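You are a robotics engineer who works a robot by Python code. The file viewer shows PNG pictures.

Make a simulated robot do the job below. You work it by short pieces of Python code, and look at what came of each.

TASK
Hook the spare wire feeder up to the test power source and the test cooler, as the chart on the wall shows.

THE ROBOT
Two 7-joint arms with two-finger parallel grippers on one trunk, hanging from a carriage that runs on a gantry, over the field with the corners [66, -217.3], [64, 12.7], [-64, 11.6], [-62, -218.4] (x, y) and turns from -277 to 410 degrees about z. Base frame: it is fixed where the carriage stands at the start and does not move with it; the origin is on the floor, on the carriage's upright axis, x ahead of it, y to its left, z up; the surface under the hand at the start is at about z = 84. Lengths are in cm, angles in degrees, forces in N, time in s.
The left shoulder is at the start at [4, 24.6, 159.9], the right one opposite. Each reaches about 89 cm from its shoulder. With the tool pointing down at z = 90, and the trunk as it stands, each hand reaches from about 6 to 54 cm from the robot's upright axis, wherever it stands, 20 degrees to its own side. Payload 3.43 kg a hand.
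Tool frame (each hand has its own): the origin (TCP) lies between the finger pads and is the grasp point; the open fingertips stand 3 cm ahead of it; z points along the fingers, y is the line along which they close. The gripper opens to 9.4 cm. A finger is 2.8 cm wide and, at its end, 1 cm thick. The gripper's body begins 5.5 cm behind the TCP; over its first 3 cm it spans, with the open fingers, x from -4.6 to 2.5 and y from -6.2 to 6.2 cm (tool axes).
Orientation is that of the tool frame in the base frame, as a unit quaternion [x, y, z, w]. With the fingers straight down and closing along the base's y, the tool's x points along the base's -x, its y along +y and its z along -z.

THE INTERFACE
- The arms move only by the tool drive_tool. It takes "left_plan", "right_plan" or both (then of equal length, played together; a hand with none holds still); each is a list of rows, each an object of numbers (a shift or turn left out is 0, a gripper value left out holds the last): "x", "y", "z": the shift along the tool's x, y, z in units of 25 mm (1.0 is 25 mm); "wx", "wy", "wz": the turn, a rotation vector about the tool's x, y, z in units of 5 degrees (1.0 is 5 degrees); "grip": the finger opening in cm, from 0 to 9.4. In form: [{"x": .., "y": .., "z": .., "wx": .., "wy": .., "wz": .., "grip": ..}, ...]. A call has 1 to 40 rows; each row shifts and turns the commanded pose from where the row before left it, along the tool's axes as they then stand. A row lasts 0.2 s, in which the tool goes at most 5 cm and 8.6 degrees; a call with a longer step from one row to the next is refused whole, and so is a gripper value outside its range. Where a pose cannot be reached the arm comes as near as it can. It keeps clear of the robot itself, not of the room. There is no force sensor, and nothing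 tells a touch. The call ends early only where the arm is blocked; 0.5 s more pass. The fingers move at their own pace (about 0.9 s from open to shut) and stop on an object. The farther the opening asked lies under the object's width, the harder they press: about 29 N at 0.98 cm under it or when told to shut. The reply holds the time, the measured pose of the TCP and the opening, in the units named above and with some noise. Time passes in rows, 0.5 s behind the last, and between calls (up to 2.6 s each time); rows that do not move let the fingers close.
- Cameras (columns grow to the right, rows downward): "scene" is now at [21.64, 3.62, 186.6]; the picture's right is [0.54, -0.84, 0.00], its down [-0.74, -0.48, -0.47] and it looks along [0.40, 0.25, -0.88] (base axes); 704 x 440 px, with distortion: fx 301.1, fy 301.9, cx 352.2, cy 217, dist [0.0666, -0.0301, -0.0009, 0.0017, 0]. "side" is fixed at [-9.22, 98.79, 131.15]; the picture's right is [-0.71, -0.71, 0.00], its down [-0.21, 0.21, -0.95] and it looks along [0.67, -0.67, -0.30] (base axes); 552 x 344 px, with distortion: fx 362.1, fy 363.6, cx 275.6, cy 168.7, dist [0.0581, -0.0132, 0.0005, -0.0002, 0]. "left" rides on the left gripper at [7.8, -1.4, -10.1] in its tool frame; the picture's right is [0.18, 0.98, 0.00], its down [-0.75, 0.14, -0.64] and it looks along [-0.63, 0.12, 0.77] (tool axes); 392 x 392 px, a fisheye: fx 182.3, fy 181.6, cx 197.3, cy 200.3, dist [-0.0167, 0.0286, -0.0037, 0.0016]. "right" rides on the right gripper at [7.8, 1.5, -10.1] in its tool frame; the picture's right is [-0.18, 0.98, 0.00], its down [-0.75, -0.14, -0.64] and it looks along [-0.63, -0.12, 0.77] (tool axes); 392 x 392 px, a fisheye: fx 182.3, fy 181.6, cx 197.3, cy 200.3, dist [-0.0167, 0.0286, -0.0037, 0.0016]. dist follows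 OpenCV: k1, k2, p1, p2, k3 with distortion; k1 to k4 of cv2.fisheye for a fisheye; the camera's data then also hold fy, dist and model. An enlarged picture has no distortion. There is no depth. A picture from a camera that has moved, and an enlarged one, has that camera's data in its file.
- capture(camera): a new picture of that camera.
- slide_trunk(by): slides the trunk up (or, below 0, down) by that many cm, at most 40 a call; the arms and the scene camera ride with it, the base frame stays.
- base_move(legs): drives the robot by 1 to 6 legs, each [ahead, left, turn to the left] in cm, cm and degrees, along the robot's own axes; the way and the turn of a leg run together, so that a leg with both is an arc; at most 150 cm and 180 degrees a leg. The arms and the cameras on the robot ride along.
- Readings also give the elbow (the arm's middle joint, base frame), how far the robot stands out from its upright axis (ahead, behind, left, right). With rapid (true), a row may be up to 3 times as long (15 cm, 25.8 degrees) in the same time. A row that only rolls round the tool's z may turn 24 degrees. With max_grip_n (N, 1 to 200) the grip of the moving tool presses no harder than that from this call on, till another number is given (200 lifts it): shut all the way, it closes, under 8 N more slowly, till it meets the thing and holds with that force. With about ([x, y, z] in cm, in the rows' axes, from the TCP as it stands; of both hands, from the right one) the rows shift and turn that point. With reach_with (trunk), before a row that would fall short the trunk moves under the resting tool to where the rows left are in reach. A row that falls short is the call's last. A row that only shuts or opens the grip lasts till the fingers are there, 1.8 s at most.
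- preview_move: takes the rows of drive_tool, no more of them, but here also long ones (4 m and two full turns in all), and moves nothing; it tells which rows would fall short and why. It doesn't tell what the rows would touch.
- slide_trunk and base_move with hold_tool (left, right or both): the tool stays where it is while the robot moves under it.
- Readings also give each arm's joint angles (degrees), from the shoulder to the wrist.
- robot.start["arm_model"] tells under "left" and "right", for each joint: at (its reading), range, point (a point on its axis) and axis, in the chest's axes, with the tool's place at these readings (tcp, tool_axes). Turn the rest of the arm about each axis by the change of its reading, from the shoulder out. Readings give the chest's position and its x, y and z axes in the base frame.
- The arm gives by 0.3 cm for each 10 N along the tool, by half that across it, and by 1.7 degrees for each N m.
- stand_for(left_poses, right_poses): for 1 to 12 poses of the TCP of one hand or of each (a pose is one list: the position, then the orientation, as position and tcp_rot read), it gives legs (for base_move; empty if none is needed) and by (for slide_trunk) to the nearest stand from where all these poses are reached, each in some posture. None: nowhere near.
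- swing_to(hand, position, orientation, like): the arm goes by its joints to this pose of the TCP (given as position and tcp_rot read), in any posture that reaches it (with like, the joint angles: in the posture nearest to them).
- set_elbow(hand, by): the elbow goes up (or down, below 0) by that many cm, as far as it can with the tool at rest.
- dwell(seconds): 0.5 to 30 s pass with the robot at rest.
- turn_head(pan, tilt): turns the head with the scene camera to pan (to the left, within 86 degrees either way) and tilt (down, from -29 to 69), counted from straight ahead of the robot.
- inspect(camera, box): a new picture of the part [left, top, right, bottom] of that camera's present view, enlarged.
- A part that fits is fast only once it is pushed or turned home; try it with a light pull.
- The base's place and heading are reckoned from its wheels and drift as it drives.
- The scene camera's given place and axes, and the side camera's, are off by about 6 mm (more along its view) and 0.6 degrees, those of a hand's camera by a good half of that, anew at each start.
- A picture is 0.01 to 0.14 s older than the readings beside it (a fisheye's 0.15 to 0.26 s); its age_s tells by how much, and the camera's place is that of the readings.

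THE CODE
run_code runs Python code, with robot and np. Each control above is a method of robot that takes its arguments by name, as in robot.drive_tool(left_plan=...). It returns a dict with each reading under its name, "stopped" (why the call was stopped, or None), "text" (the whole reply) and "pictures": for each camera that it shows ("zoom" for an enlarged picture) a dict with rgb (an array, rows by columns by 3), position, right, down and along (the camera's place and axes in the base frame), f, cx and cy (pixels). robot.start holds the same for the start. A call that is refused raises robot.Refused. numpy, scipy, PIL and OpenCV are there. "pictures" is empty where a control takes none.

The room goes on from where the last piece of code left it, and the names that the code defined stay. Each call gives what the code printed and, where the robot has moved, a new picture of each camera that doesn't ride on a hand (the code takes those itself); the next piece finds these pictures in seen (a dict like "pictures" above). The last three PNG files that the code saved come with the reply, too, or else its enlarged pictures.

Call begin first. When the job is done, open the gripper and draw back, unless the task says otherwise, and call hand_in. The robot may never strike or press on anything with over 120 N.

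Request:
begin()

```text
The code runs in /workdir/runs/start0.
time: 0.0
left_position: [18.67, 61.95, 127.54]
left_tcp_rot: [0.0, 1.0, 0.0, 0.0]
left_width: 9.4
left_joint angles: [10.3, 124.5, -63.9, 115.4, -32.1, 13.0, 98.9]
left_elbow: [2.38, 54.01, 176.63]
right_position: [53.44, 1.51, 122.46]
right_tcp_rot: [0.0, 1.0, 0.0, -0.001]
right_width: 9.41
right_joint angles: [30.9, -12.3, -30.9, 75.6, 19.0, -109.1, 14.5]
right_elbow: [23.03, -15.79, 133.19]
trunk travel left (down, up): [-75.2, 2.9]
robot x, y, heading: [0.08, 0.06, -0.0]
stands out: [58.1, 9.4, 68.1, 31.4]
chest position: [0.04, 0.0, 159.92]
chest axes: [[1.0, 0.0, 0.0], [0.0, 1.0, 0.0], [0.0, 0.0, 1.0]]
head pan, tilt: [32.7, 62.0]
at 0 s; pictures: scene, side
```

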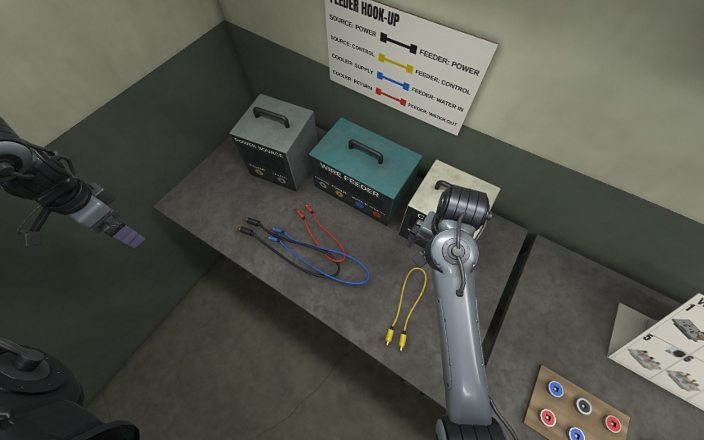

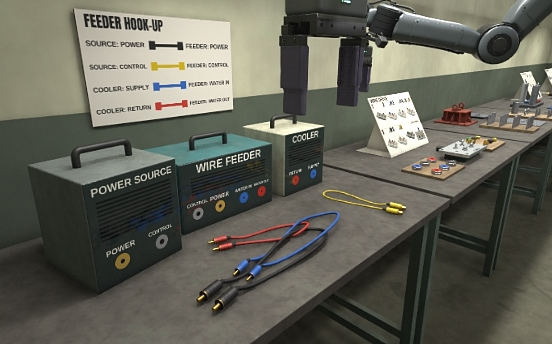

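```python
import numpy as np, cv2
from PIL import Image
print(robot.start.keys())
print(robot.start['arm_model'])
for k,v in robot.start['pictures'].items():
    print(k,{a:b for a,b in v.items() if a!='rgb'})
def save(p,name): Image.fromarray(p['rgb']).save(name)
r=robot.inspect(camera='side',box=[60,0,250,130]); save(r['pictures']['zoom'],'a.png')
r=robot.inspect(camera='side',box=[70,120,340,290]); save(r['pictures']['zoom'],'b.png')
r=robot.inspect(camera='scene',box=[220,120,460,360]); save(r['pictures']['zoom'],'c.png')
print({a:b for a,b in r['pictures']['zoom'].items() if a!='rgb'}, r['pictures']['zoom']['rgb'].shape)
```

```text
dict_keys(['stopped', 'text', 'time', 'left_position', 'left_tcp_rot', 'left_width', 'left_joint angles', 'left_elbow', 'right_position', 'right_tcp_rot', 'right_width', 'right_joint angles', 'right_elbow', 'trunk travel left (down, up)', 'robot x, y, heading', 'stands out', 'chest position', 'chest axes', 'head pan, tilt', 'pictures', 'arm_model'])
{'left': {'at': [10.3, 124.47, -63.88, 115.36, -32.11, 13.03, 98.86], 'range': [[-66.0, 170.0], [-23.0, 147.0], [-147.0, 147.0], [2.0, 144.0], [-84.0, 84.0], [-115.0, 115.0], [-172.0, 172.0]], 'point': [[4.0, 17.32, 0.0], [4.0, 24.62, 0.0], [2.97, 33.0, 5.66], [2.34, 54.14, 16.84], [18.5, 60.15, -5.82], [18.77, 61.89, -13.44], [18.77, 61.89, -18.94]], 'axis': [[0.0, -1.0, 0.0], [0.9839, 0.0, 0.1788], [0.1012, -0.8244, -0.5569], [-0.8185, 0.2492, -0.5176], [-0.1508, -0.9626, -0.2249], [-0.988, 0.1547, 0.0003], [0.0004, 0.0006, 1.0]], 'slides': [False, False, False, False, False, False, False], 'tcp': [18.76, 61.88, -32.44], 'tool_axes': [[-1.0, 0.0007, 0.0004], [0.0007, 1.0, -0.0006], [-0.0004, -0.0006, -1.0]]}, 'right': {'at': [30.89, -12.33, -30.89, 75.59, 18.99, -109.08, 14.53], 'range': [[-66.0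, 170.0], [-23.0, 147.0], [-147.0, 147.0], [2.0, 144.0], [-84.0, 84.0], [-115.0, 115.0], [-172.0, 172.0]], 'point': [[4.0, -17.32, 0.0], [4.0, -24.62, 0.0], [9.1, -22.45, -8.52], [23.12, -15.81, -26.73], [46.29, -0.3, -20.93], [53.44, 1.55, -18.38], [53.44, 1.55, -23.88]], 'axis': [[0.0, -1.0, 0.0], [-0.8581, 0.0, -0.5134], [0.5016, 0.2136, -0.8383], [0.5347, -0.8383, 0.1064], [0.3166, 0.082, -0.945], [0.2507, -0.9681, 0.0], [0.0002, 0.0001, -1.0]], 'slides': [False, False, False, False, False, False, False], 'tcp': [53.44, 1.55, -37.38], 'tool_axes': [[-1.0, 0.0002, -0.0002], [0.0002, 1.0, 0.0001], [0.0002, 0.0001, -1.0]]}}
scene {'position': array([ 21.64,   3.62, 186.6 ]), 'right': array([ 0.5396, -0.8419,  0.    ]), 'down': array([-0.7435, -0.4765, -0.4692]), 'along': array([ 0.3951,  0.2532, -0.8831]), 'f': 301.1, 'cx': 352.2, 'cy': 217.0, 'fy': 301.9, 'dist': array([ 0.0666, -0.0301, -0.0009,  0.0017,  0.    ]), 'model': 'radial', 'age_s': 0.03}
right {'position': array([ 45.53,   3.06, 132.48]), 'right': array([ 1.820e-01,  9.833e-01, -1.000e-04]), 'down': array([ 0.7541, -0.1395,  0.6418]), 'along': array([ 0.6311, -0.1168, -0.7668]), 'f': 182.3, 'cx': 197.3, 'cy': 200.3, 'fy': 181.6, 'dist': array([-0.0167,  0.0286, -0.0037,  0.0016]), 'model': 'fisheye', 'age_s': 0.205}
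left {'position': array([ 11.1 ,  60.48, 137.64]), 'right': array([-1.832e-01,  9.830e-01,  2.000e-04]), 'down': array([0.7548, 0.1405, 0.6407]), 'along': array([ 0.6299,  0.1176, -0.7677]), 'f': 182.3, 'cx': 197.3, 'cy': 200.3, 'fy': 181.6, 'dist': array([-0.0167,  0.0286, -0.0037,  0.0016]), 'model': 'fisheye', 'age_s': 0.208}
side {'position': array([ -9.22,  98.79, 131.15]), 'right': array([-0.7069, -0.7073,  0.    ]), 'down': array([-0.2125,  0.2124, -0.9538]), 'along': array([ 0.6746, -0.6743, -0.3004]), 'f': 362.1, 'cx': 275.6, 'cy': 168.7, 'fy': 363.6, 'dist': array([ 0.0581, -0.0132,  0.0005, -0.0002,  0.    ]), 'model': 'radial', 'age_s': 0.035}
{'position': array([ 21.64,   3.62, 186.6 ]), 'right': array([ 0.5396, -0.8419,  0.    ]), 'down': array([-0.7435, -0.4765, -0.4692]), 'along': array([ 0.3951,  0.2532, -0.8831]), 'f': 561.1, 'cx': 374.5, 'cy': 178.9, 'age_s': 0.03} (442, 704, 3)
at 0 s; pictures: a.png, b.png, c.png
```

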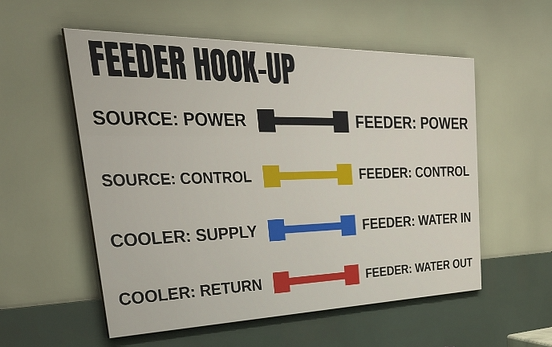

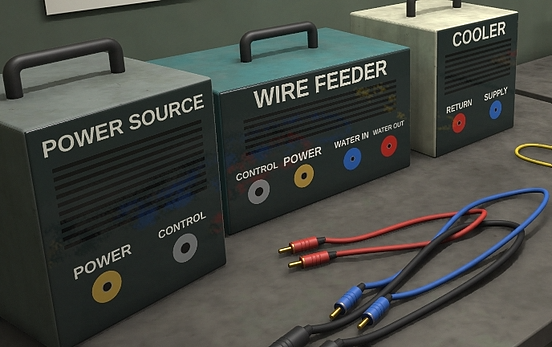

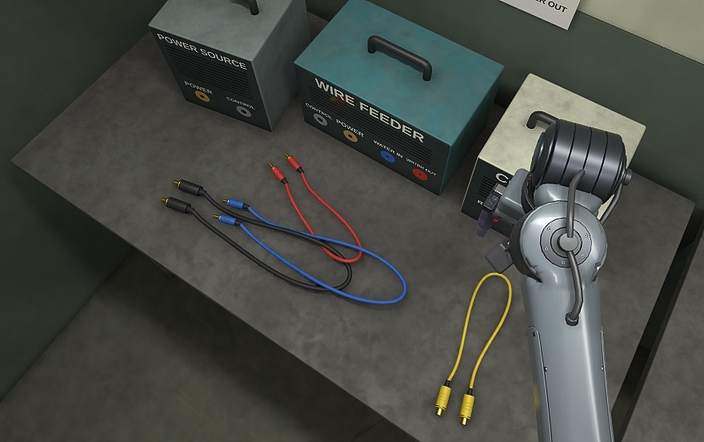

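```python
r=robot.inspect(camera='side',box=[180,215,300,320]); save(r['pictures']['zoom'],'a.png')
r=robot.inspect(camera='side',box=[100,220,190,280]); save(r['pictures']['zoom'],'b.png')
L=robot.capture(camera='left')['pictures']['left']; R=robot.capture(camera='right')['pictures']['right']
Image.fromarray(np.hstack([L['rgb'],R['rgb']])).resize((1568,784),Image.LANCZOS).save('c.png')
```

```text
at 0 s; pictures: a.png, b.png, c.png
```

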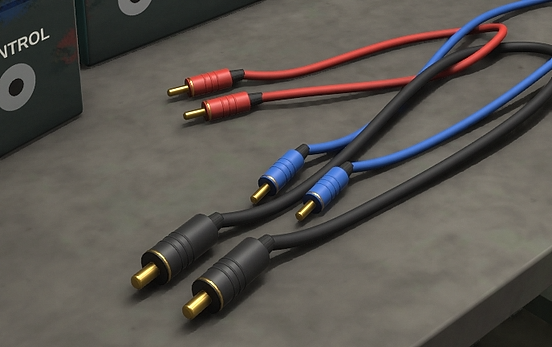

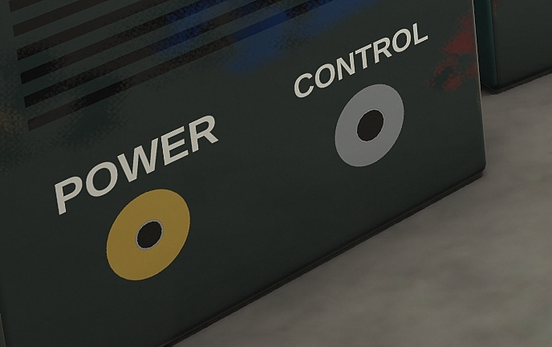

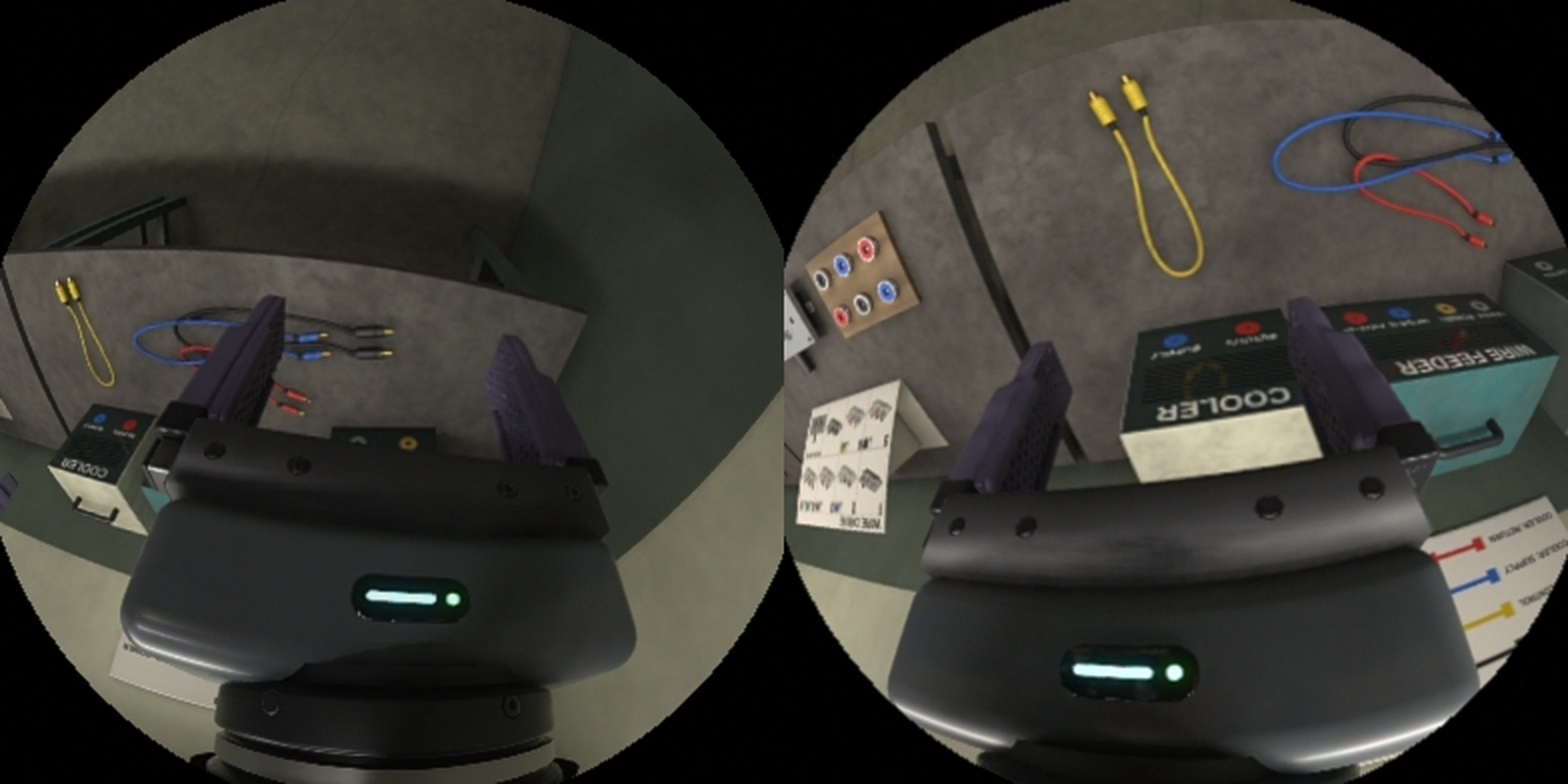

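```python
from scipy.spatial.transform import Rotation as Rot
np.set_printoptions(precision=2,suppress=True,linewidth=160)
def camR(p): return np.array([p['right'],p['down'],p['along']],float).T
def rayc(p,uv):
    uv=np.array(uv,float)
    K=np.array([[p['f'],0,p['cx']],[0,p.get('fy',p['f']),p['cy']],[0,0,1]],float)
    m=p.get('model')
    if m=='fisheye':
        xd=(uv[0]-p['cx'])/p['f']; yd=(uv[1]-p['cy'])/p['fy']; td=np.hypot(xd,yd); k=p['dist']; t=td
        for _ in range(20):
            t=td/(1+k[0]*t**2+k[1]*t**4+k[2]*t**6+k[3]*t**8)
        s=np.sin(t)/max(td,1e-9)
        d=np.array([xd*s,yd*s,np.cos(t)])
    elif m=='radial':
        x=cv2.undistortPoints(uv.reshape(1,1,2),K,np.array(p['dist'],float)).ravel(); d=np.array([x[0],x[1],1])
    else:
        d=np.array([(uv[0]-p['cx'])/p['f'],(uv[1]-p['cy'])/p.get('fy',p['f']),1])
    return d/np.linalg.norm(d)
def ray(p,uv):
    d=camR(p)@rayc(p,uv); return np.array(p['position'],float),d/np.linalg.norm(d)
def projc(p,Xc):
    Xc=np.atleast_2d(Xc); m=p.get('model')
    if m=='fisheye':
        r=np.hypot(Xc[:,0],Xc[:,1]); t=np.arctan2(r,Xc[:,2]); k=p['dist']
        td=t*(1+k[0]*t**2+k[1]*t**4+k[2]*t**6+k[3]*t**8); s=td/np.maximum(r,1e-9)
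        return np.c_[p['f']*Xc[:,0]*s+p['cx'],p['fy']*Xc[:,1]*s+p['cy']]
    K=np.array([[p['f'],0,p['cx']],[0,p.get('fy',p['f']),p['cy']],[0,0,1]],float)
    d=np.array(p['dist'],float) if m=='radial' else np.zeros(5)
    return cv2.projectPoints(Xc.astype(float),np.zeros(3),np.zeros(3),K,d)[0].reshape(-1,2)
def proj(p,X):
    X=np.atleast_2d(np.array(X,float)); return projc(p,(X-p['position'])@camR(p))
def onz(p,uv,z):
    o,d=ray(p,uv); return o+d*(z-o[2])/d[2]
def tri(obs):
    A=np.zeros((3,3));b=np.zeros(3);rs=[]
    for p,uv in obs:
        o,d=ray(p,uv);M=np.eye(3)-np.outer(d,d);A+=M;b+=M@o;rs.append((o,M))
    X=np.linalg.solve(A,b); return X,np.array([np.linalg.norm(M@(X-o)) for o,M in rs])
S0=robot.start['pictures']['scene']; D0=robot.start['pictures']['side']
pts={'srcPOWER':((258.5,172),(122,260.5)),'srcCTRL':((282,179),(162,241.5)),'fCTRL':((323.5,185),(198,213.5)),'fPOW':((340,193.5),(220,205.5)),'fIN':((359,205),(243.5,197)),'fOUT':((376.5,213.5),(262,191))}
for k,(a,b) in pts.items(): print(k,*tri([(S0,a),(D0,b)]))
Z=robot.inspect(camera='scene',box=[220,120,460,360])['pictures']['zoom']
for k,uv in dict(b1=(186,186),b2=(176,205),bl1=(235,203),bl2=(227,219),r1=(278,174),r2=(293,162),y1=(443,397),y2=(467,405),corner=(10,161)).items(): print(k,onz(Z,uv,85))
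```

```text
srcPOWER [62.09 73.48 89.32] [0.02 0.02]
srcCTRL [64.3  63.48 89.16] [0.27 0.27]
fCTRL [71.2  48.65 89.04] [0.13 0.13]
fPOW [71.39 41.06 89.07] [0.09 0.09]
fIN [71.04 32.27 89.25] [0.22 0.22]
fOUT [71.16 24.73 89.29] [0.07 0.07]
b1 [45.   64.19 85.  ]
b2 [40.68 63.   85.  ]
bl1 [47.4  53.34 85.  ]
bl2 [43.82 52.44 85.  ]
r1 [57.33 50.1  85.  ]
r2 [61.29 49.2  85.  ]
y1 [38.04  0.3  85.  ]
y2 [39.12 -3.73 85.  ]
corner [29.63 99.04 85.  ]
at 0 s; pictures: 009_zoom.png
```

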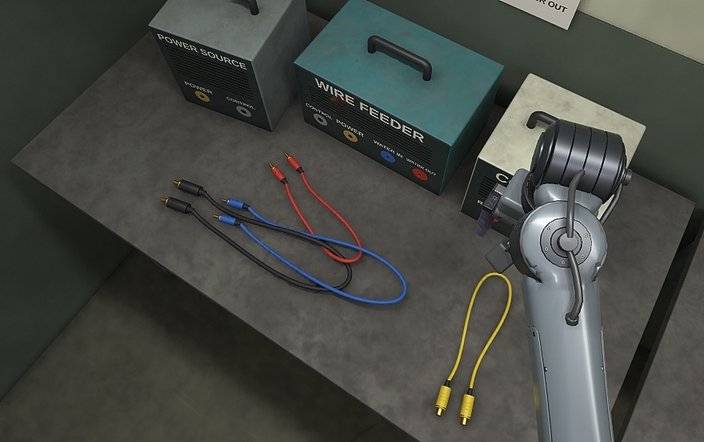

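```python
r=robot.inspect(camera='side',box=[250,0,430,125]); save(r['pictures']['zoom'],'a.png'); G1=r['pictures']['zoom']
r=robot.inspect(camera='scene',box=[230,195,380,295]); save(r['pictures']['zoom'],'b.png'); Z1=r['pictures']['zoom']
r=robot.inspect(camera='scene',box=[0,130,170,260]); save(r['pictures']['zoom'],'c.png'); G2=r['pictures']['zoom']
```

```text
at 0 s; pictures: a.png, b.png, c.png
```

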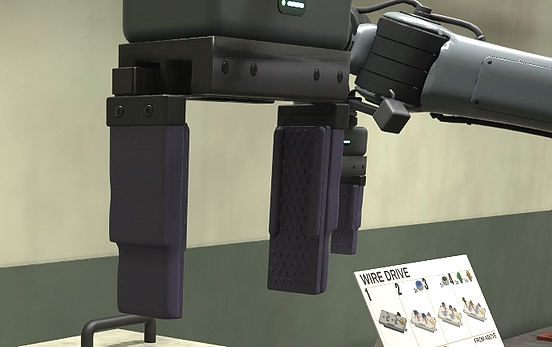

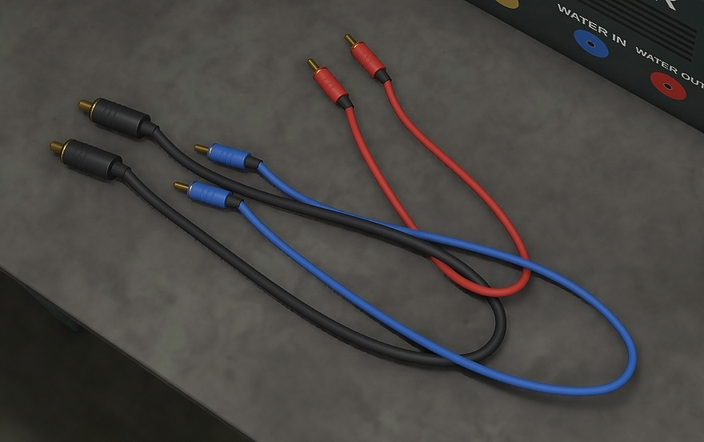

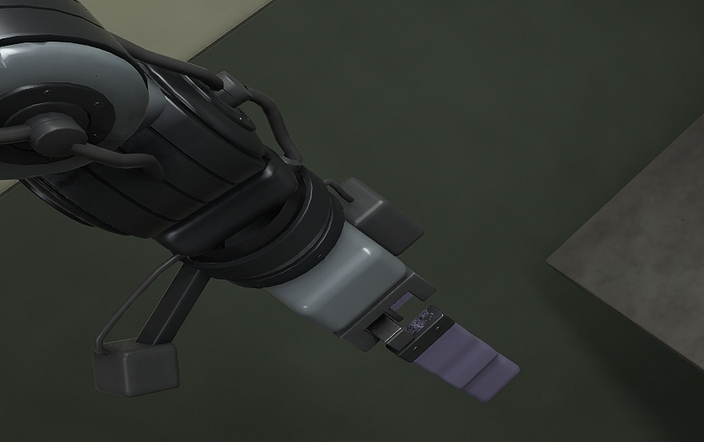

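```python
r=robot.inspect(camera='scene',box=[300,235,360,285]); save(r['pictures']['zoom'],'a.png')
r=robot.inspect(camera='side',box=[255,205,345,260]); save(r['pictures']['zoom'],'b.png')
r=robot.inspect(camera='right',box=[260,40,350,115]); save(r['pictures']['zoom'],'c.png')
```

```text
at 0 s; pictures: a.png, b.png, c.png
```

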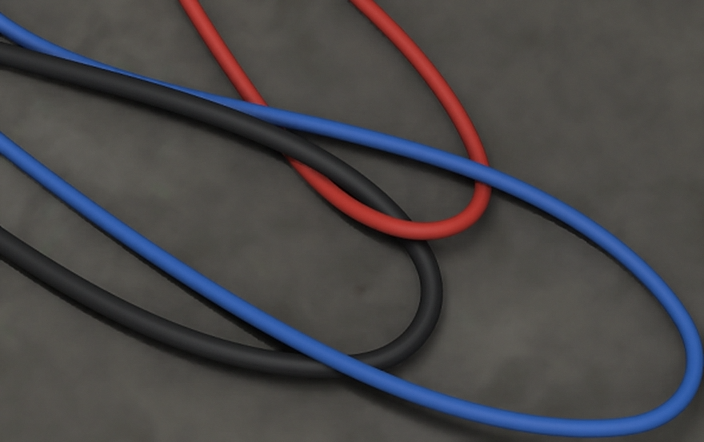

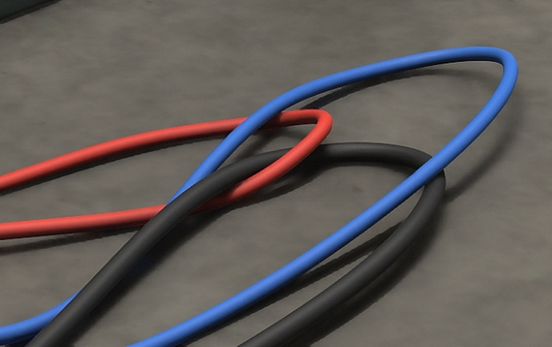

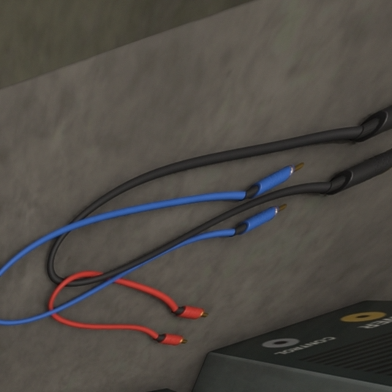

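```python
from scipy.spatial.transform import Slerp
ST={'r':robot.start}
def upd(r):
    if 'left_position' in r: ST['r']=r
    if r.get('stopped'): print('STOPPED:',r['stopped'])
    return r
def pose(h,r=None):
    r=r or ST['r']; return np.array(r[h+'_position'],float),Rot.from_quat(r[h+'_tcp_rot']).as_matrix()
def show():
    r=ST['r']
    for h in('left','right'):
        p,R=pose(h); print(h,p,'z',R[:,2],'x',R[:,0],'w',r[h+'_width'],'q',r[h+'_joint angles'],'elb',r[h+'_elbow'])
    print('base',r['robot x, y, heading'],'chest',r['chest position'],'t',r['time'])
r=robot.capture(camera='left'); print(r['text']); print(r.keys())
for i in range(4):
    r=upd(robot.dwell(seconds=0.5)); print(r['left_position'],r['left_tcp_rot'],r['right_position'],r['right_tcp_rot'],r['robot x, y, heading'])
p=robot.capture(camera='left')['pictures']['left']; print({a:b for a,b in p.items() if a!='rgb'})
p=robot.capture(camera='left')['pictures']['left']; print({a:b for a,b in p.items() if a!='rgb'})
```

```text
taken
dict_keys(['stopped', 'text', 'taken', 'pictures'])
[18.66, 61.96, 127.54] [0.0, 1.0, 0.0, 0.0] [53.45, 1.5, 122.46] [0.0, 1.0, 0.0, -0.001] [0.08, 0.06, -0.0]
[18.67, 61.95, 127.54] [0.0, 1.0, 0.0, 0.0] [53.44, 1.51, 122.46] [0.0, 1.0, 0.0, -0.001] [0.08, 0.06, -0.0]
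[18.67, 61.95, 127.54] [0.0, 1.0, 0.0, 0.0] [53.44, 1.51, 122.46] [0.0, 1.0, 0.0, -0.001] [0.08, 0.06, -0.0]
[18.67, 61.95, 127.54] [0.0, 1.0, 0.0, 0.0] [53.44, 1.51, 122.46] [0.0, 1.0, 0.0, -0.001] [0.08, 0.06, -0.0]
{'position': array([ 11.1 ,  60.48, 137.64]), 'right': array([-0.18,  0.98,  0.  ]), 'down': array([0.75, 0.14, 0.64]), 'along': array([ 0.63,  0.12, -0.77]), 'f': 182.3, 'cx': 197.3, 'cy': 200.3, 'fy': 181.6, 'dist': array([-0.02,  0.03, -0.  ,  0.  ]), 'model': 'fisheye', 'age_s': 0.187}
{'position': array([ 11.1 ,  60.48, 137.64]), 'right': array([-0.18,  0.98,  0.  ]), 'down': array([0.75, 0.14, 0.64]), 'along': array([ 0.63,  0.12, -0.77]), 'f': 182.3, 'cx': 197.3, 'cy': 200.3, 'fy': 181.6, 'dist': array([-0.02,  0.03, -0.  ,  0.  ]), 'model': 'fisheye', 'age_s': 0.187}
at 2 s; pictures: scene, side
```

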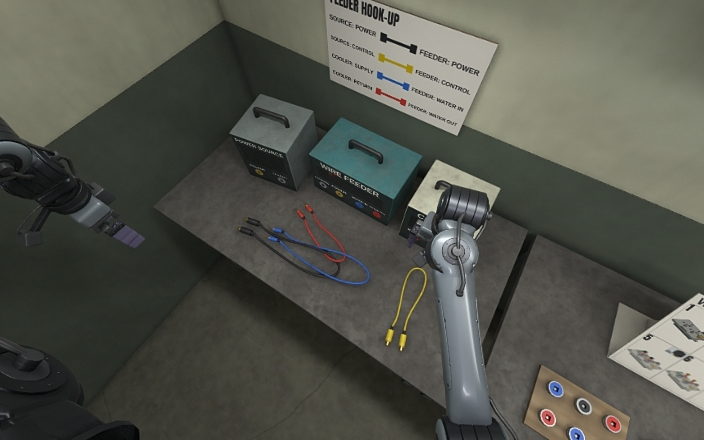

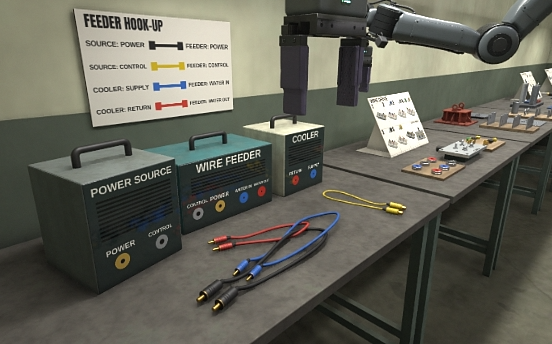

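```python
def toolR(yaw,tilt):
    # yaw: heading the fingers lean toward (deg, about z); tilt from straight down
    R0=np.array([[-1,0,0],[0,1,0],[0,0,-1]],float)
    return Rot.from_euler('z',yaw,degrees=True).as_matrix()@Rot.from_euler('y',-tilt,degrees=True).as_matrix()@R0
def rows_for(p0,R0,way,step=2.5,astep=6.0,grip=None):
    rows=[];p=np.array(p0,float);R=R0.copy()
    for (p1,R1) in way:
        p1=np.array(p1,float); R1=R if R1 is None else R1
        rv=Rot.from_matrix(R.T@R1).as_rotvec(); ang=np.degrees(np.linalg.norm(rv))
        n=max(1,int(np.ceil(max(np.linalg.norm(p1-p)/step,ang/astep))))
        dp=(p1-p)/n; dR=Rot.from_rotvec(rv/n).as_matrix(); w=np.degrees(rv/n)/5
        for i in range(n):
            s=R.T@dp/2.5
            row=dict(x=float(s[0]),y=float(s[1]),z=float(s[2]),wx=float(w[0]),wy=float(w[1]),wz=float(w[2]))
            if grip is not None: row['grip']=float(grip)
            rows.append(row); R=R@dR
        p=p1
    return rows
def drive(h,rows,**kw):
    for i in range(0,len(rows),40):
        r=upd(robot.drive_tool(**{h+'_plan':rows[i:i+40]},**kw))
        if r.get('stopped'): print(r['text']); return r
    return r
def go(h,way,step=2.5,astep=6.0,grip=None,**kw):
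    p,R=pose(h); r=drive(h,rows_for(p,R,way,step,astep,grip),**kw)
    p,R=pose(h); pt,Rt=way[-1]
    e=np.array(pt)-p; ea=0 if Rt is None else np.degrees(Rot.from_matrix(R.T@Rt).magnitude())
    if np.linalg.norm(e)>0.25 or ea>1: print('  miss',h,e,round(ea,2))
    return r
def prev(h,way):
    p,R=pose(h); rows=rows_for(p,R,way,12,25)
    return robot.preview_move(**{h+'_plan':rows[:40]})['text']
print(toolR(0,30))
print(prev('right',[((35,-15,122),toolR(15,30))]))
print(prev('left',[((32,48,122),toolR(0,30))]))
```

```text
[[-0.87  0.    0.5 ]
 [ 0.    1.    0.  ]
 [-0.5   0.   -0.87]]
every row is in reach
every row is in reach
at 2 s; pictures: scene, side
```

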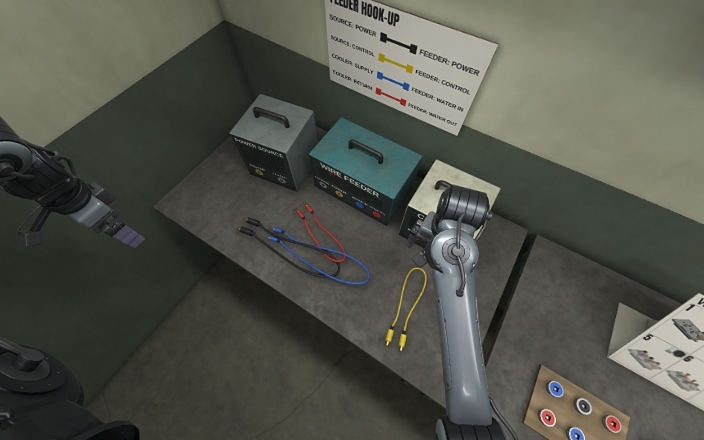

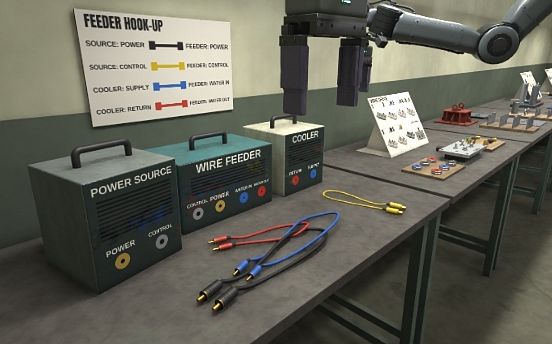

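```python
go('right',[((38,-22,122),toolR(15,30))]); go('left',[((36,52,122),toolR(0,30))]); show()
print(ST['r']['text'])
```

```text
miss right [-0.48 -1.14  0.11] 1.04
left [ 36.13  51.95 121.85] z [ 0.5  -0.   -0.87] x [-0.87 -0.   -0.5 ] w 9.4 q [16.6, 103.8, -61.6, 117.5, -14.8, -13.1, 100.2] elb [4.1, 58.05, 165.64]
right [ 38.49 -20.87 121.89] z [ 0.47  0.12 -0.87] x [-0.85 -0.22 -0.49] w 9.41 q [-20.2, -10.8, -0.3, 133.6, 6.6, -85.6, -27.1] elb [-4.43, -18.31, 127.37]
base [0.08, 0.06, -0.0] chest [0.04, 0.0, 159.97] t 7.2
time: 7.2
left_position: [36.13, 51.95, 121.85]
left_tcp_rot: [0.0, 0.966, -0.001, 0.257]
left_width: 9.4
left_joint angles: [16.6, 103.8, -61.6, 117.5, -14.8, -13.1, 100.2]
left_elbow: [4.1, 58.05, 165.64]
right_position: [38.49, -20.87, 121.89]
right_tcp_rot: [-0.122, 0.96, 0.032, 0.249]
right_width: 9.41
right_joint angles: [-20.2, -10.8, -0.3, 133.6, 6.6, -85.6, -27.1]
right_elbow: [-4.43, -18.31, 127.37]
left joints allow a turn about the tool's z of: [300.0, -70.0]
trunk travel left (down, up): [-75.2, 2.9]
robot x, y, heading: [0.08, 0.06, -0.0]
stands out: [42.5, 11.4, 64.8, 31.3]
chest position: [0.04, 0.0, 159.97]
chest axes: [[1.0, 0.0001, 0.0], [-0.0001, 1.0, 0.0001], [0.0, -0.0001, 1.0]]
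head pan, tilt: [32.7, 62.0]
at 7 s; pictures: scene, side
```

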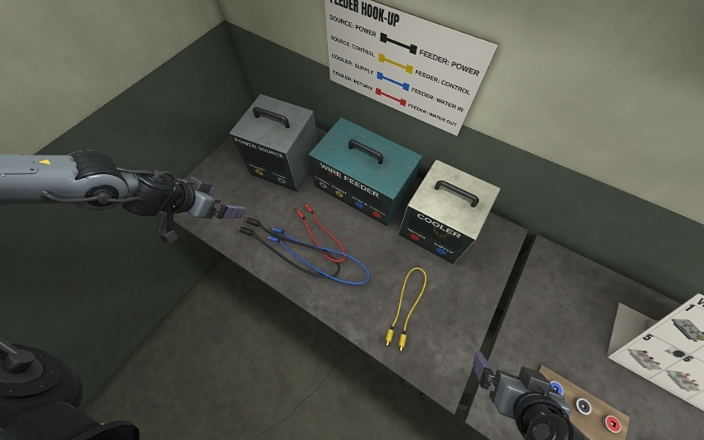

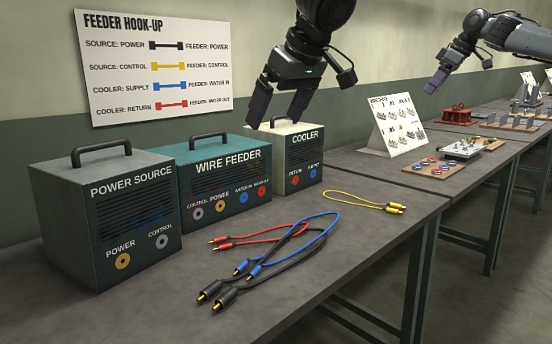

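```python
from scipy.optimize import least_squares
AM=robot.start['arm_model']
def fk(h,q,chest=None,Rc=None,pts=False):
    m=AM[h]; R=np.eye(3); t=np.zeros(3); P=[]
    for i in range(7):
        a=np.array(m['axis'][i]);a=a/np.linalg.norm(a);c=np.array(m['point'][i])
        P.append(R@c+t)
        Ri=Rot.from_rotvec(a*np.radians(q[i]-m['at'][i])).as_matrix()
        t=t+R@(c-Ri@c); R=R@Ri
    p=R@np.array(m['tcp'])+t; T=R@np.array(m['tool_axes']).T
    if chest is None: chest=np.array(ST['r']['chest position']); Rc=np.array(ST['r']['chest axes']).T
    if pts: return chest+Rc@p,Rc@T,np.array([chest+Rc@x for x in P])
    return chest+Rc@p,Rc@T
upd(robot.dwell(seconds=1)); show()
for h in('left','right'): print(fk(h,ST['r'][h+'_joint angles'],pts=True))
r=robot.inspect(camera='side',box=[230,0,380,140]); save(r['pictures']['zoom'],'a.png'); G1=r['pictures']['zoom']
r=robot.inspect(camera='scene',box=[110,165,260,255]); save(r['pictures']['zoom'],'b.png'); G2=r['pictures']['zoom']
r=robot.inspect(camera='scene',box=[360,150,540,370]); save(r['pictures']['zoom'],'c.png'); Z2=r['pictures']['zoom']
```

```text
left [ 36.12  51.96 121.85] z [ 0.5  -0.   -0.87] x [-0.87 -0.   -0.5 ] w 9.4 q [16.6, 103.8, -61.6, 117.5, -14.8, -13.0, 100.2] elb [3.73, 58.41, 165.72]
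right [ 38.49 -20.87 121.89] z [ 0.47  0.12 -0.87] x [-0.85 -0.22 -0.49] w 9.41 q [-20.2, -10.9, -0.3, 133.6, 6.6, -85.6, -27.2] elb [-4.43, -18.31, 127.37]
base [0.08, 0.06, -0.0] chest [0.04, 0.0, 159.97] t 8.2
(array([ 36.14,  51.93, 121.85]), array([[-0.87,  0.  ,  0.5 ],
       [-0.  ,  1.  , -0.  ],
       [-0.5 , -0.  , -0.87]]), array([[  4.04,  17.32, 159.97],
       [  4.04,  24.62, 159.97],
       [  3.35,  34.49, 162.29],
       [  3.92,  58.18, 165.58],
       [ 23.2 ,  53.75, 145.11],
       [ 26.71,  51.99, 138.34],
       [ 29.44,  51.98, 133.57]]))
(array([ 38.58, -20.89, 121.99]), array([[-0.85, -0.25,  0.47],
       [-0.22,  0.97,  0.12],
       [-0.49,  0.  , -0.87]]), array([[  4.04, -17.32, 159.97],
       [  4.04, -24.62, 159.97],
       [  0.6 , -22.7 , 150.6 ],
       [ -4.51, -18.19, 127.67],
       [ 22.61, -21.34, 135.77],
       [ 29.65, -23.2 , 138.6 ],
       [ 32.24, -22.53, 133.79]]))
at 8 s; pictures: scene, side, a.png, b.png, c.png
```

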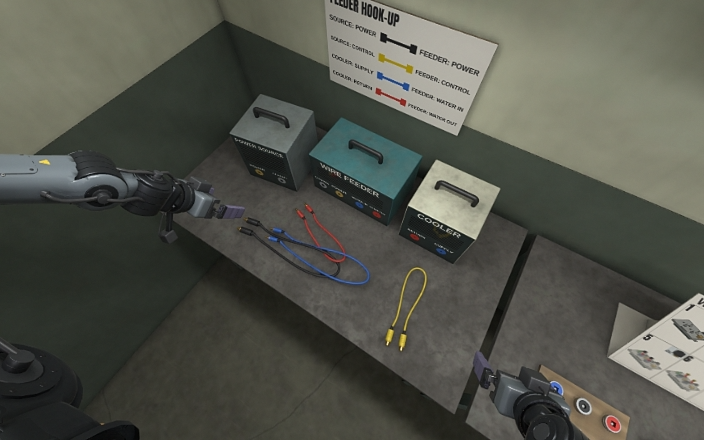

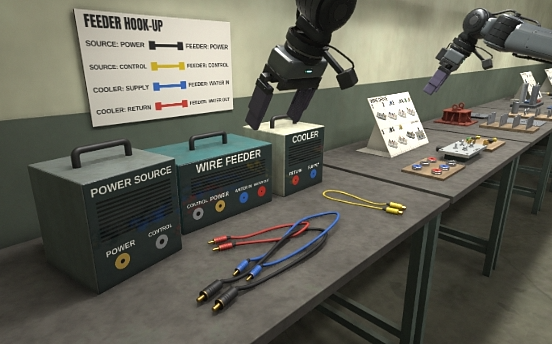

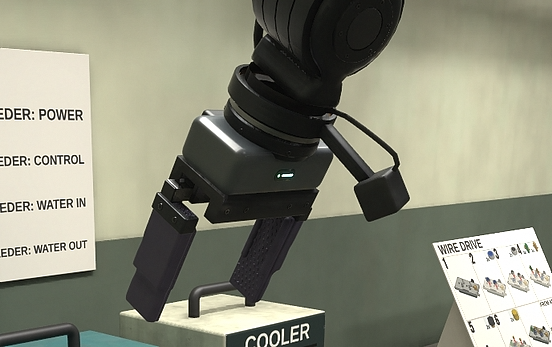

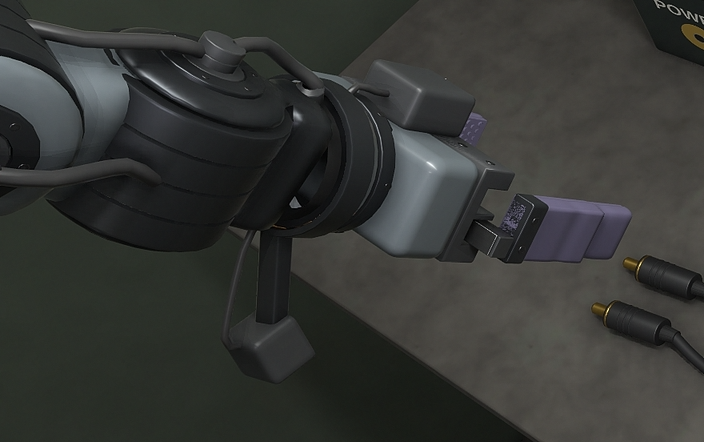

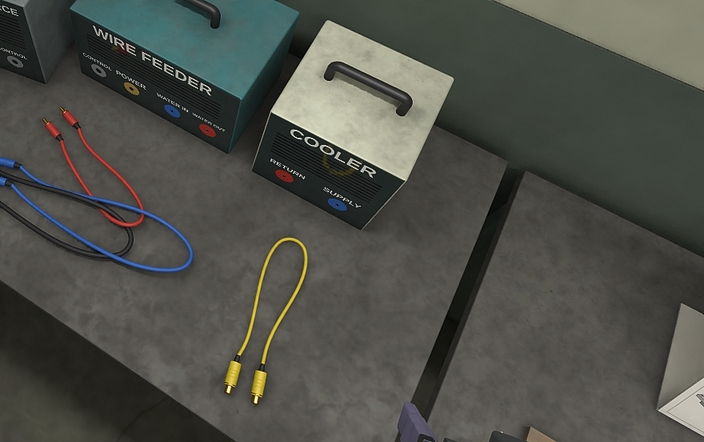

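```python
def chestof(x,y,hd,z): return np.array([x,y,z],float),Rot.from_euler('z',hd,degrees=True).as_matrix()
def ik(h,p,R,q0,ch=None,w=0.004,qpref=None):
    rg=np.array(AM[h]['range']); q0=np.clip(np.array(q0,float),rg[:,0]+1,rg[:,1]-1)
    if ch is None: ch=(np.array(ST['r']['chest position']),np.array(ST['r']['chest axes']).T)
    qp=q0 if qpref is None else np.array(qpref,float)
    def f(q):
        pp,RR=fk(h,q,*ch)
        return np.r_[pp-p,Rot.from_matrix(RR@R.T).as_rotvec()*30,w*(q-qp)]
    s=least_squares(f,q0,bounds=(rg[:,0],rg[:,1]),max_nfev=60)
    return s.x,np.linalg.norm(s.fun[:6]),np.min(np.minimum(s.x-rg[:,0],rg[:,1]-s.x))
for k,uv in dict(ret=(284,176),sup=(337,204)).items(): print(k,onz(Z2,uv,89.2))
for k,uv in dict(y1=(233,375),y2=(259,385),apex=(289,239),tc=(507,163),te=(420,400),cl=(252,170),cr=(362,229)).items(): print(k,onz(Z2,uv,84.3))
T={'sP':((59,73,92),12),'sC':((61,63,92),12),'fC':((68,48.6,92),0),'fP':((68,41,92),0),'fI':((68,32,92),0),'fO':((68,25,92),0),'cR':((65,11,92),8),'cS':((66,2,92),8),
   'B1':((45,63,87.5),80),'B2':((40,62,87.5),80),'BL1':((47,52,87.5),80),'R2':((61,48,87.5),65),'Y':((39,0,87.5),180)}
for stand in [(12,10,15,145),(18,10,25,145),(15,10,30,142)]:
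    ch=chestof(*stand); print(stand)
    for k,(p,yaw) in T.items():
        s=''
        for h in('left','right'):
            q,e,m=ik(h,np.array(p),toolR(yaw,25),[20,25,-20,80,0,-50,0],ch)
            s+=f' | {h} {np.round(q).astype(int)} e{e:.1f} m{m:.0f}'
        print(k,s)
```

```text
ret [70.34  8.74 89.2 ]
sup [70.54 -1.23 89.2 ]
y1 [37.98  0.1  84.3 ]
y2 [38.89 -4.02 84.3 ]
apex [62.56  2.78 84.3 ]
tc [ 97.37 -24.5   84.3 ]
te [ 50.37 -25.9   84.3 ]
cl [70.69 14.5  84.3 ]
cr [71.08 -7.14 84.3 ]
(12, 10, 15, 145)
sP  | left [ 29  21  17  46 -33 -52   5] e0.0 m44 | right [ 46 -23 -76  41 -15 -47  95] e26.4 m0
sC  | left [ 21  11  13  63 -26 -59   7] e0.0 m34 | right [ 46 -23 -72  37 -15 -50  90] e18.4 m0
fC  | left [ 25   4  -1  60 -19 -59   4] e0.0 m27 | right [ 48 -23 -62  27 -12 -55  87] e10.1 m0
fP  | left [ 21   0  -9  65 -12 -61   6] e0.0 m23 | right [ 48 -23 -58  23  -9 -55  81] e4.6 m0
fI  | left [ 20  -4 -20  67  -2 -62   8] e0.0 m19 | right [ 37 -22 -39  30  24 -57  37] e0.0 m1
fO  | left [ 21  -7 -29  64   5 -62  10] e0.0 m16 | right [ 26 -12 -39  55  30 -64  26] e0.0 m11
cR  | left [ 23 -18 -48  55  25 -62  20] e0.0 m5 | right [  7   5 -29  87  19 -69  18] e0.0 m28
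cS  | left [ 40 -23 -68  36 -13 -59  75] e0.8 m0 | right [ -1   6 -13  94   7 -68  14] e0.0 m29
B1  | left [  2   9  -1  80  38 -68  30] e0.0 m32 | right [ 38 -23 -77  40 -22 -33  40] e14.1 m0
B2  | left [ -6   9   1  89  39 -68  28] e0.0 m32 | right [ 34 -23 -79  43 -20 -36  39] e12.7 m0
BL1  | left [  4   9 -22  81  58 -71  30] e0.0 m26 | right [ 37 -23 -69  34 -25 -35  32] e5.3 m0
R2  | left [ 21   0 -21  58  39 -64  34] e0.0 m23 | right [ 42 -23 -53  23 -19 -34  24] e6.0 m0
Y  | left [ 38 -23 -77  36 -83 -38 -49] e2.6 m0 | right [ 28  35 -68  92 -84 -26 -28] e0.0 m0
(18, 10, 25, 145)
sP  | left [ 30  16  11  49 -34 -53   3] e0.0 m39 | right [ 47 -23 -71  37 -15 -51  98] e21.5 m0
sC  | left [ 20   7   7  66 -27 -60   5] e0.0 m30 | right [ 46 -23 -68  34 -14 -55  93] e13.3 m0
fC  | left [ 22   0  -7  64 -20 -61   2] e0.0 m23 | right [ 48 -23 -58  23  -8 -60  89] e4.4 m0
fP  | left [ 18  -3 -16  70 -12 -62   4] e0.0 m20 | right [ 38 -23 -44  29  25 -61  50] e0.0 m0
fI  | left [ 16  -6 -29  71  -2 -63   7] e0.0 m17 | right [ 23  -9 -45  60  42 -69  30] e0.0 m14
fO  | left [ 16  -9 -38  69   6 -63   9] e0.0 m14 | right [ 16   1 -45  76  42 -74  28] e0.0 m24
cR  | left [ 17 -18 -59  61  27 -64  17] e0.0 m5 | right [ -5  15 -31 102  30 -71  21] e0.0 m38
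cS  | left [ 32 -23 -77  47 -10 -63  73] e1.1 m0 | right [-18  10  -9 109  13 -67  17] e0.0 m33
B1  | left [  1   9  -9  82  37 -67  28] e0.0 m32 | right [ 38 -23 -75  37 -21 -36  44] e9.8 m0
B2  | left [ -7   9  -6  91  37 -67  26] e0.0 m32 | right [ 34 -23 -77  41 -19 -39  45] e9.1 m0
BL1  | left [  2   7 -28  84  59 -69  25] e0.0 m25 | right [ 35 -23 -66  33 -21 -39  34] e0.8 m0
R2  | left [ 18  -3 -29  62  41 -64  30] e0.0 m20 | right [ 40 -23 -43  20 -11 -38  18] e0.2 m0
Y  | left [   0  -23  -67   59   52 -101  172] e1.8 m0 | right [ 11  44 -59 106 -78 -32 -23] e0.0 m6
(15, 10, 30, 142)
sP  | left [ 40  10   7  39 -26 -55  -5] e0.0 m33 | right [ 51 -23 -64  31 -15 -53  95] e18.7 m0
sC  | left [ 29   3   2  58 -22 -62   1] e0.0 m26 | right [ 50 -23 -59  28 -13 -57  89] e10.7 m0
fC  | left [ 31  -6 -11  55 -17 -61  -1] e0.0 m17 | right [ 53 -23 -48  15  -3 -60  81] e2.2 m0
fP  | left [ 26  -9 -19  61 -10 -63   2] e0.0 m14 | right [ 37 -17 -39  40  34 -67  39] e0.0 m6
fI  | left [ 24 -12 -30  63  -2 -64   5] e0.0 m11 | right [ 25  -2 -43  68  39 -77  33] e0.0 m21
fO  | left [ 23 -16 -39  61   4 -64   8] e0.0 m7 | right [ 17   8 -42  83  38 -80  33] e0.0 m31
cR  | left [ 23 -23 -61  54  17 -65  26] e0.0 m0 | right [ -7  17 -23 107  27 -76  22] e0.0 m37
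cS  | left [ 33 -23 -77  52 -14 -64  71] e3.9 m0 | right [-18   7   1 113  11 -72  13] e0.0 m30
B1  | left [ 10   9 -19  78  39 -72  30] e0.0 m32 | right [ 42 -23 -67  33 -24 -37  43] e6.9 m0
B2  | left [  2  12 -18  88  40 -73  29] e0.0 m35 | right [ 39 -23 -71  37 -23 -40  47] e6.1 m0
BL1  | left [ 12  10 -41  80  55 -78  35] e0.0 m29 | right [ 24 -22 -39  46  -4 -54  -2] e0.0 m1
R2  | left [ 26  -8 -34  54  38 -66  32] e0.0 m15 | right [ 32 -17 -28  40  -4 -51   1] e0.0 m6
Y  | left [   4  -23  -72   62   51 -107  172] e3.2 m0 | right [ 10  50 -56 112 -78 -28 -18] e0.0 m6
at 8 s; pictures: none, as the robot has not moved
```

```python
T['cR']=((67.5,8.7,92),0);T['cS']=((67.5,-1.2,92),0)
for stand in [(28,3,0,148),(28,0,10,148),(25,-8,10,146),(32,5,0,150)]:
    ch=chestof(*stand); print(stand)
    for k,(p,yaw) in T.items():
        s=''
        for h in('left','right'):
            q,e,m=ik(h,np.array(p),toolR(yaw,25),[20,35,-30,80,0,-50,0],ch)
            s+=f' | {h} {np.round(q).astype(int)} e{e:.1f} m{m:.0f}'
        print(k,s)
```

```text
(28, 3, 0, 148)
sP  | left [-17  44  29  61 -50 -20  37] e0.0 m34 | right [ 26 -23 -90  59  -1 -48  80] e36.9 m0
sC  | left [-22  34  29  81 -47 -32  43] e0.0 m37 | right [ 27 -23 -89  57  -2 -52  80] e28.2 m0
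fC  | left [-16  32  11  91 -44 -41  45] e0.0 m40 | right [ 32 -23 -85  51  -6 -59  91] e18.2 m0
fP  | left [-17  23   9  98 -37 -50  39] e0.0 m46 | right [ 31 -23 -83  49  -6 -62  90] e11.9 m0
fI  | left [-18  14   0 104 -20 -58  26] e0.0 m37 | right [ 31 -23 -81  46  -6 -65  88] e4.7 m0
fO  | left [-16  14 -14 104  -2 -61  22] e0.0 m37 | right [ 24 -23 -74  45  17 -66  59] e0.0 m0
cR  | left [  0  12 -50  95  31 -67  21] e0.0 m35 | right [  9  -1 -63  80  42 -68  22] e0.0 m22
cS  | left [  8   1 -62  82  41 -68  22] e0.0 m24 | right [  1  11 -52  94  33 -67  21] e0.0 m34
B1  | left [-21  -3  48  93   2 -56  34] e0.0 m20 | right [ 12 -23 -88  55  -6 -38  17] e24.1 m0
B2  | left [-26  -6  51  97  -5 -54  38] e0.0 m17 | right [  8 -23 -89  56  -2 -39  13] e22.9 m0
BL1  | left [-31  -4  24 103  23 -57  37] e0.0 m19 | right [ 14 -23 -86  52  -9 -41  18] e14.5 m0
R2  | left [-18   6   9  94  28 -61  33] e0.0 m29 | right [ 26 -23 -82  46 -14 -38  36] e13.4 m0
Y  | left [ 22   5 -80  78 -84 -43 -24] e0.0 m0 | right [ 21  15 -79  87 -84 -42 -25] e0.0 m0
(28, 0, 10, 148)
sP  | left [  9  47   8  45 -50 -20  30] e0.0 m34 | right [ 34 -23 -86  54  -7 -48  93] e36.3 m0
sC  | left [ -4  39  12  70 -48 -32  41] e0.0 m36 | right [ 34 -23 -85  52  -7 -52  92] e27.6 m0
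fC  | left [  0  31   1  81 -46 -41  39] e0.0 m38 | right [ 36 -23 -80  46 -10 -59  99] e17.2 m0
fP  | left [ -4  22   2  90 -40 -51  34] e0.0 m44 | right [ 35 -23 -78  44  -9 -62  97] e11.0 m0
fI  | left [ -8  12  -4  96 -24 -59  22] e0.0 m35 | right [ 35 -23 -77  41  -8 -66  94] e3.8 m0
fO  | left [ -9  12 -16  98  -9 -62  19] e0.0 m35 | right [ 24 -23 -66  44  29 -65  51] e0.0 m0
cR  | left [  1   9 -49  92  22 -65  19] e0.0 m32 | right [  9   1 -62  81  49 -70  24] e0.0 m24
cS  | left [  8  -1 -62  81  34 -66  20] e0.0 m22 | right [  0  14 -53  96  42 -69  23] e0.0 m37
B1  | left [-14   4  37  87   6 -58  31] e0.0 m27 | right [ 22 -23 -86  52  -9 -36  31] e24.6 m0
B2  | left [-19   0  42  92   0 -56  32] e0.0 m23 | right [ 17 -23 -87  54  -6 -38  28] e23.8 m0
BL1  | left [-23   2  17  97  24 -60  34] e0.0 m25 | right [ 22 -23 -84  49 -11 -39  30] e14.8 m0
R2  | left [ -8   9   2  86  25 -61  32] e0.0 m32 | right [ 32 -23 -80  41 -15 -36  45] e12.7 m0
Y  | left [ 28   4 -89  78 -84 -37 -26] e0.0 m0 | right [ 19  17 -76  89 -80 -42 -20] e0.0 m4
(25, -8, 10, 146)
sP  | left [ 40  39  64  11  -2 -51 -66] e0.5 m9 | right [ 38 -23 -85  54  -9 -45  95] e43.2 m0
sC  | left [ 14  43   9  47 -51 -28  30] e0.0 m33 | right [ 38 -23 -84  52 -10 -48  94] e34.4 m0
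fC  | left [ 11  36   2  66 -52 -36  36] e0.0 m32 | right [ 40 -23 -79  47 -12 -55 101] e23.8 m0
fP  | left [  5  29   3  78 -50 -45  39] e0.0 m34 | right [ 39 -23 -77  45 -12 -59  99] e17.5 m0
fI  | left [  0  14   7  89 -41 -58  27] e0.0 m37 | right [ 38 -23 -75  43 -11 -63  96] e10.1 m0
fO  | left [ -4   8   1  95 -26 -63  17] e0.0 m31 | right [ 37 -23 -73  41 -10 -66  93] e4.5 m0
cR  | left [ -2   9 -32  96   7 -67  17] e0.0 m32 | right [ 18 -10 -62  66  43 -71  30] e0.0 m13
cS  | left [  6   6 -50  90  22 -69  19] e0.0 m29 | right [ 12   5 -60  86  42 -74  29] e0.0 m28
B1  | left [ -3  12  42  75   3 -59  27] e0.0 m35 | right [ 26 -23 -86  53 -11 -34  35] e31.3 m0
B2  | left [ -8   8  49  81  -2 -59  26] e0.0 m31 | right [ 22 -23 -87  55  -9 -36  32] e30.4 m0
BL1  | left [-12   5  28  90  17 -63  29] e0.0 m28 | right [ 27 -23 -84  51 -13 -36  34] e21.4 m0
R2  | left [  0  10  12  79  15 -62  29] e0.0 m33 | right [ 36 -23 -81  43 -16 -34  49] e19.3 m0
Y  | left [ 36  16 -91  89 -84 -30 -26] e0.0 m0 | right [ 25   4 -77  77 -84 -39 -16] e0.0 m0
(32, 5, 0, 150)
sP  | left [-25  40  31  66 -47 -18  36] e0.0 m37 | right [ 22 -23 -91  58   2 -49  77] e35.1 m0
sC  | left [-29  31  29  85 -43 -30  42] e0.0 m37 | right [ 23 -23 -91  56   1 -53  79] e26.5 m0
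fC  | left [-23  31  10  95 -37 -39  43] e0.0 m43 | right [ 28 -23 -87  51  -3 -60  90] e16.3 m0
fP  | left [-24  24   4 102 -28 -47  38] e0.0 m42 | right [ 28 -23 -86  49  -3 -63  90] e10.0 m0
fI  | left [-23  19  -8 105 -11 -54  29] e0.0 m39 | right [ 28 -23 -85  45  -3 -66  89] e2.9 m0
fO  | left [-19  19 -23 105   6 -58  25] e0.0 m39 | right [ 14 -23 -70  48  39 -60  35] e0.0 m0
cR  | left [ -3  11 -55  94  40 -63  18] e0.0 m34 | right [  2   1 -62  83  47 -63  16] e0.0 m24
cS  | left [  4  -2 -64  79  49 -63  17] e0.0 m21 | right [ -5  13 -52  96  36 -63  18] e0.0 m36
B1  | left [-27  -5  46  94  -1 -51  40] e0.0 m18 | right [  8 -23 -89  53  -3 -38  14] e22.6 m0
B2  | left [-34  -6  48  96  -7 -47  45] e0.0 m17 | right [  4 -23 -90  54   1 -39  10] e21.6 m0
BL1  | left [-36  -6  23 102  20 -52  42] e0.0 m17 | right [ 10 -23 -87  51  -5 -40  15] e13.0 m0
R2  | left [-23   5   7  95  27 -57  36] e0.0 m28 | right [ 22 -23 -84  45 -10 -38  33] e11.6 m0
Y  | left [ 15   3 -78  74 -80 -50 -29] e0.0 m4 | right [ 15  19 -79  89 -79 -46 -30] e0.0 m5
at 8 s; pictures: none, as the robot has not moved
```

```python
r=upd(robot.base_move(legs=[[27,3,0]])); show()
r=upd(robot.turn_head(pan=42,tilt=66))
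```

```text
STOPPED: stopped in leg 1: the robot was blocked (the scanner: something stands in the base's way); the commanded pose is now the measured one
left [ 50.49  53.5  121.92] z [ 0.5  -0.   -0.87] x [-0.87  0.   -0.5 ] w 9.4 q [16.6, 103.8, -61.6, 117.5, -14.8, -13.0, 100.2] elb [18.24, 59.8, 165.56]
right [ 52.71 -19.41 121.88] z [ 0.47  0.12 -0.87] x [-0.85 -0.22 -0.49] w 9.41 q [-20.2, -10.9, -0.3, 133.6, 6.6, -85.6, -27.2] elb [9.67, -16.55, 127.45]
base [14.27, 1.62, -0.0] chest [14.3, 1.56, 159.96] t 14.0
at 15 s; pictures: scene, side
```

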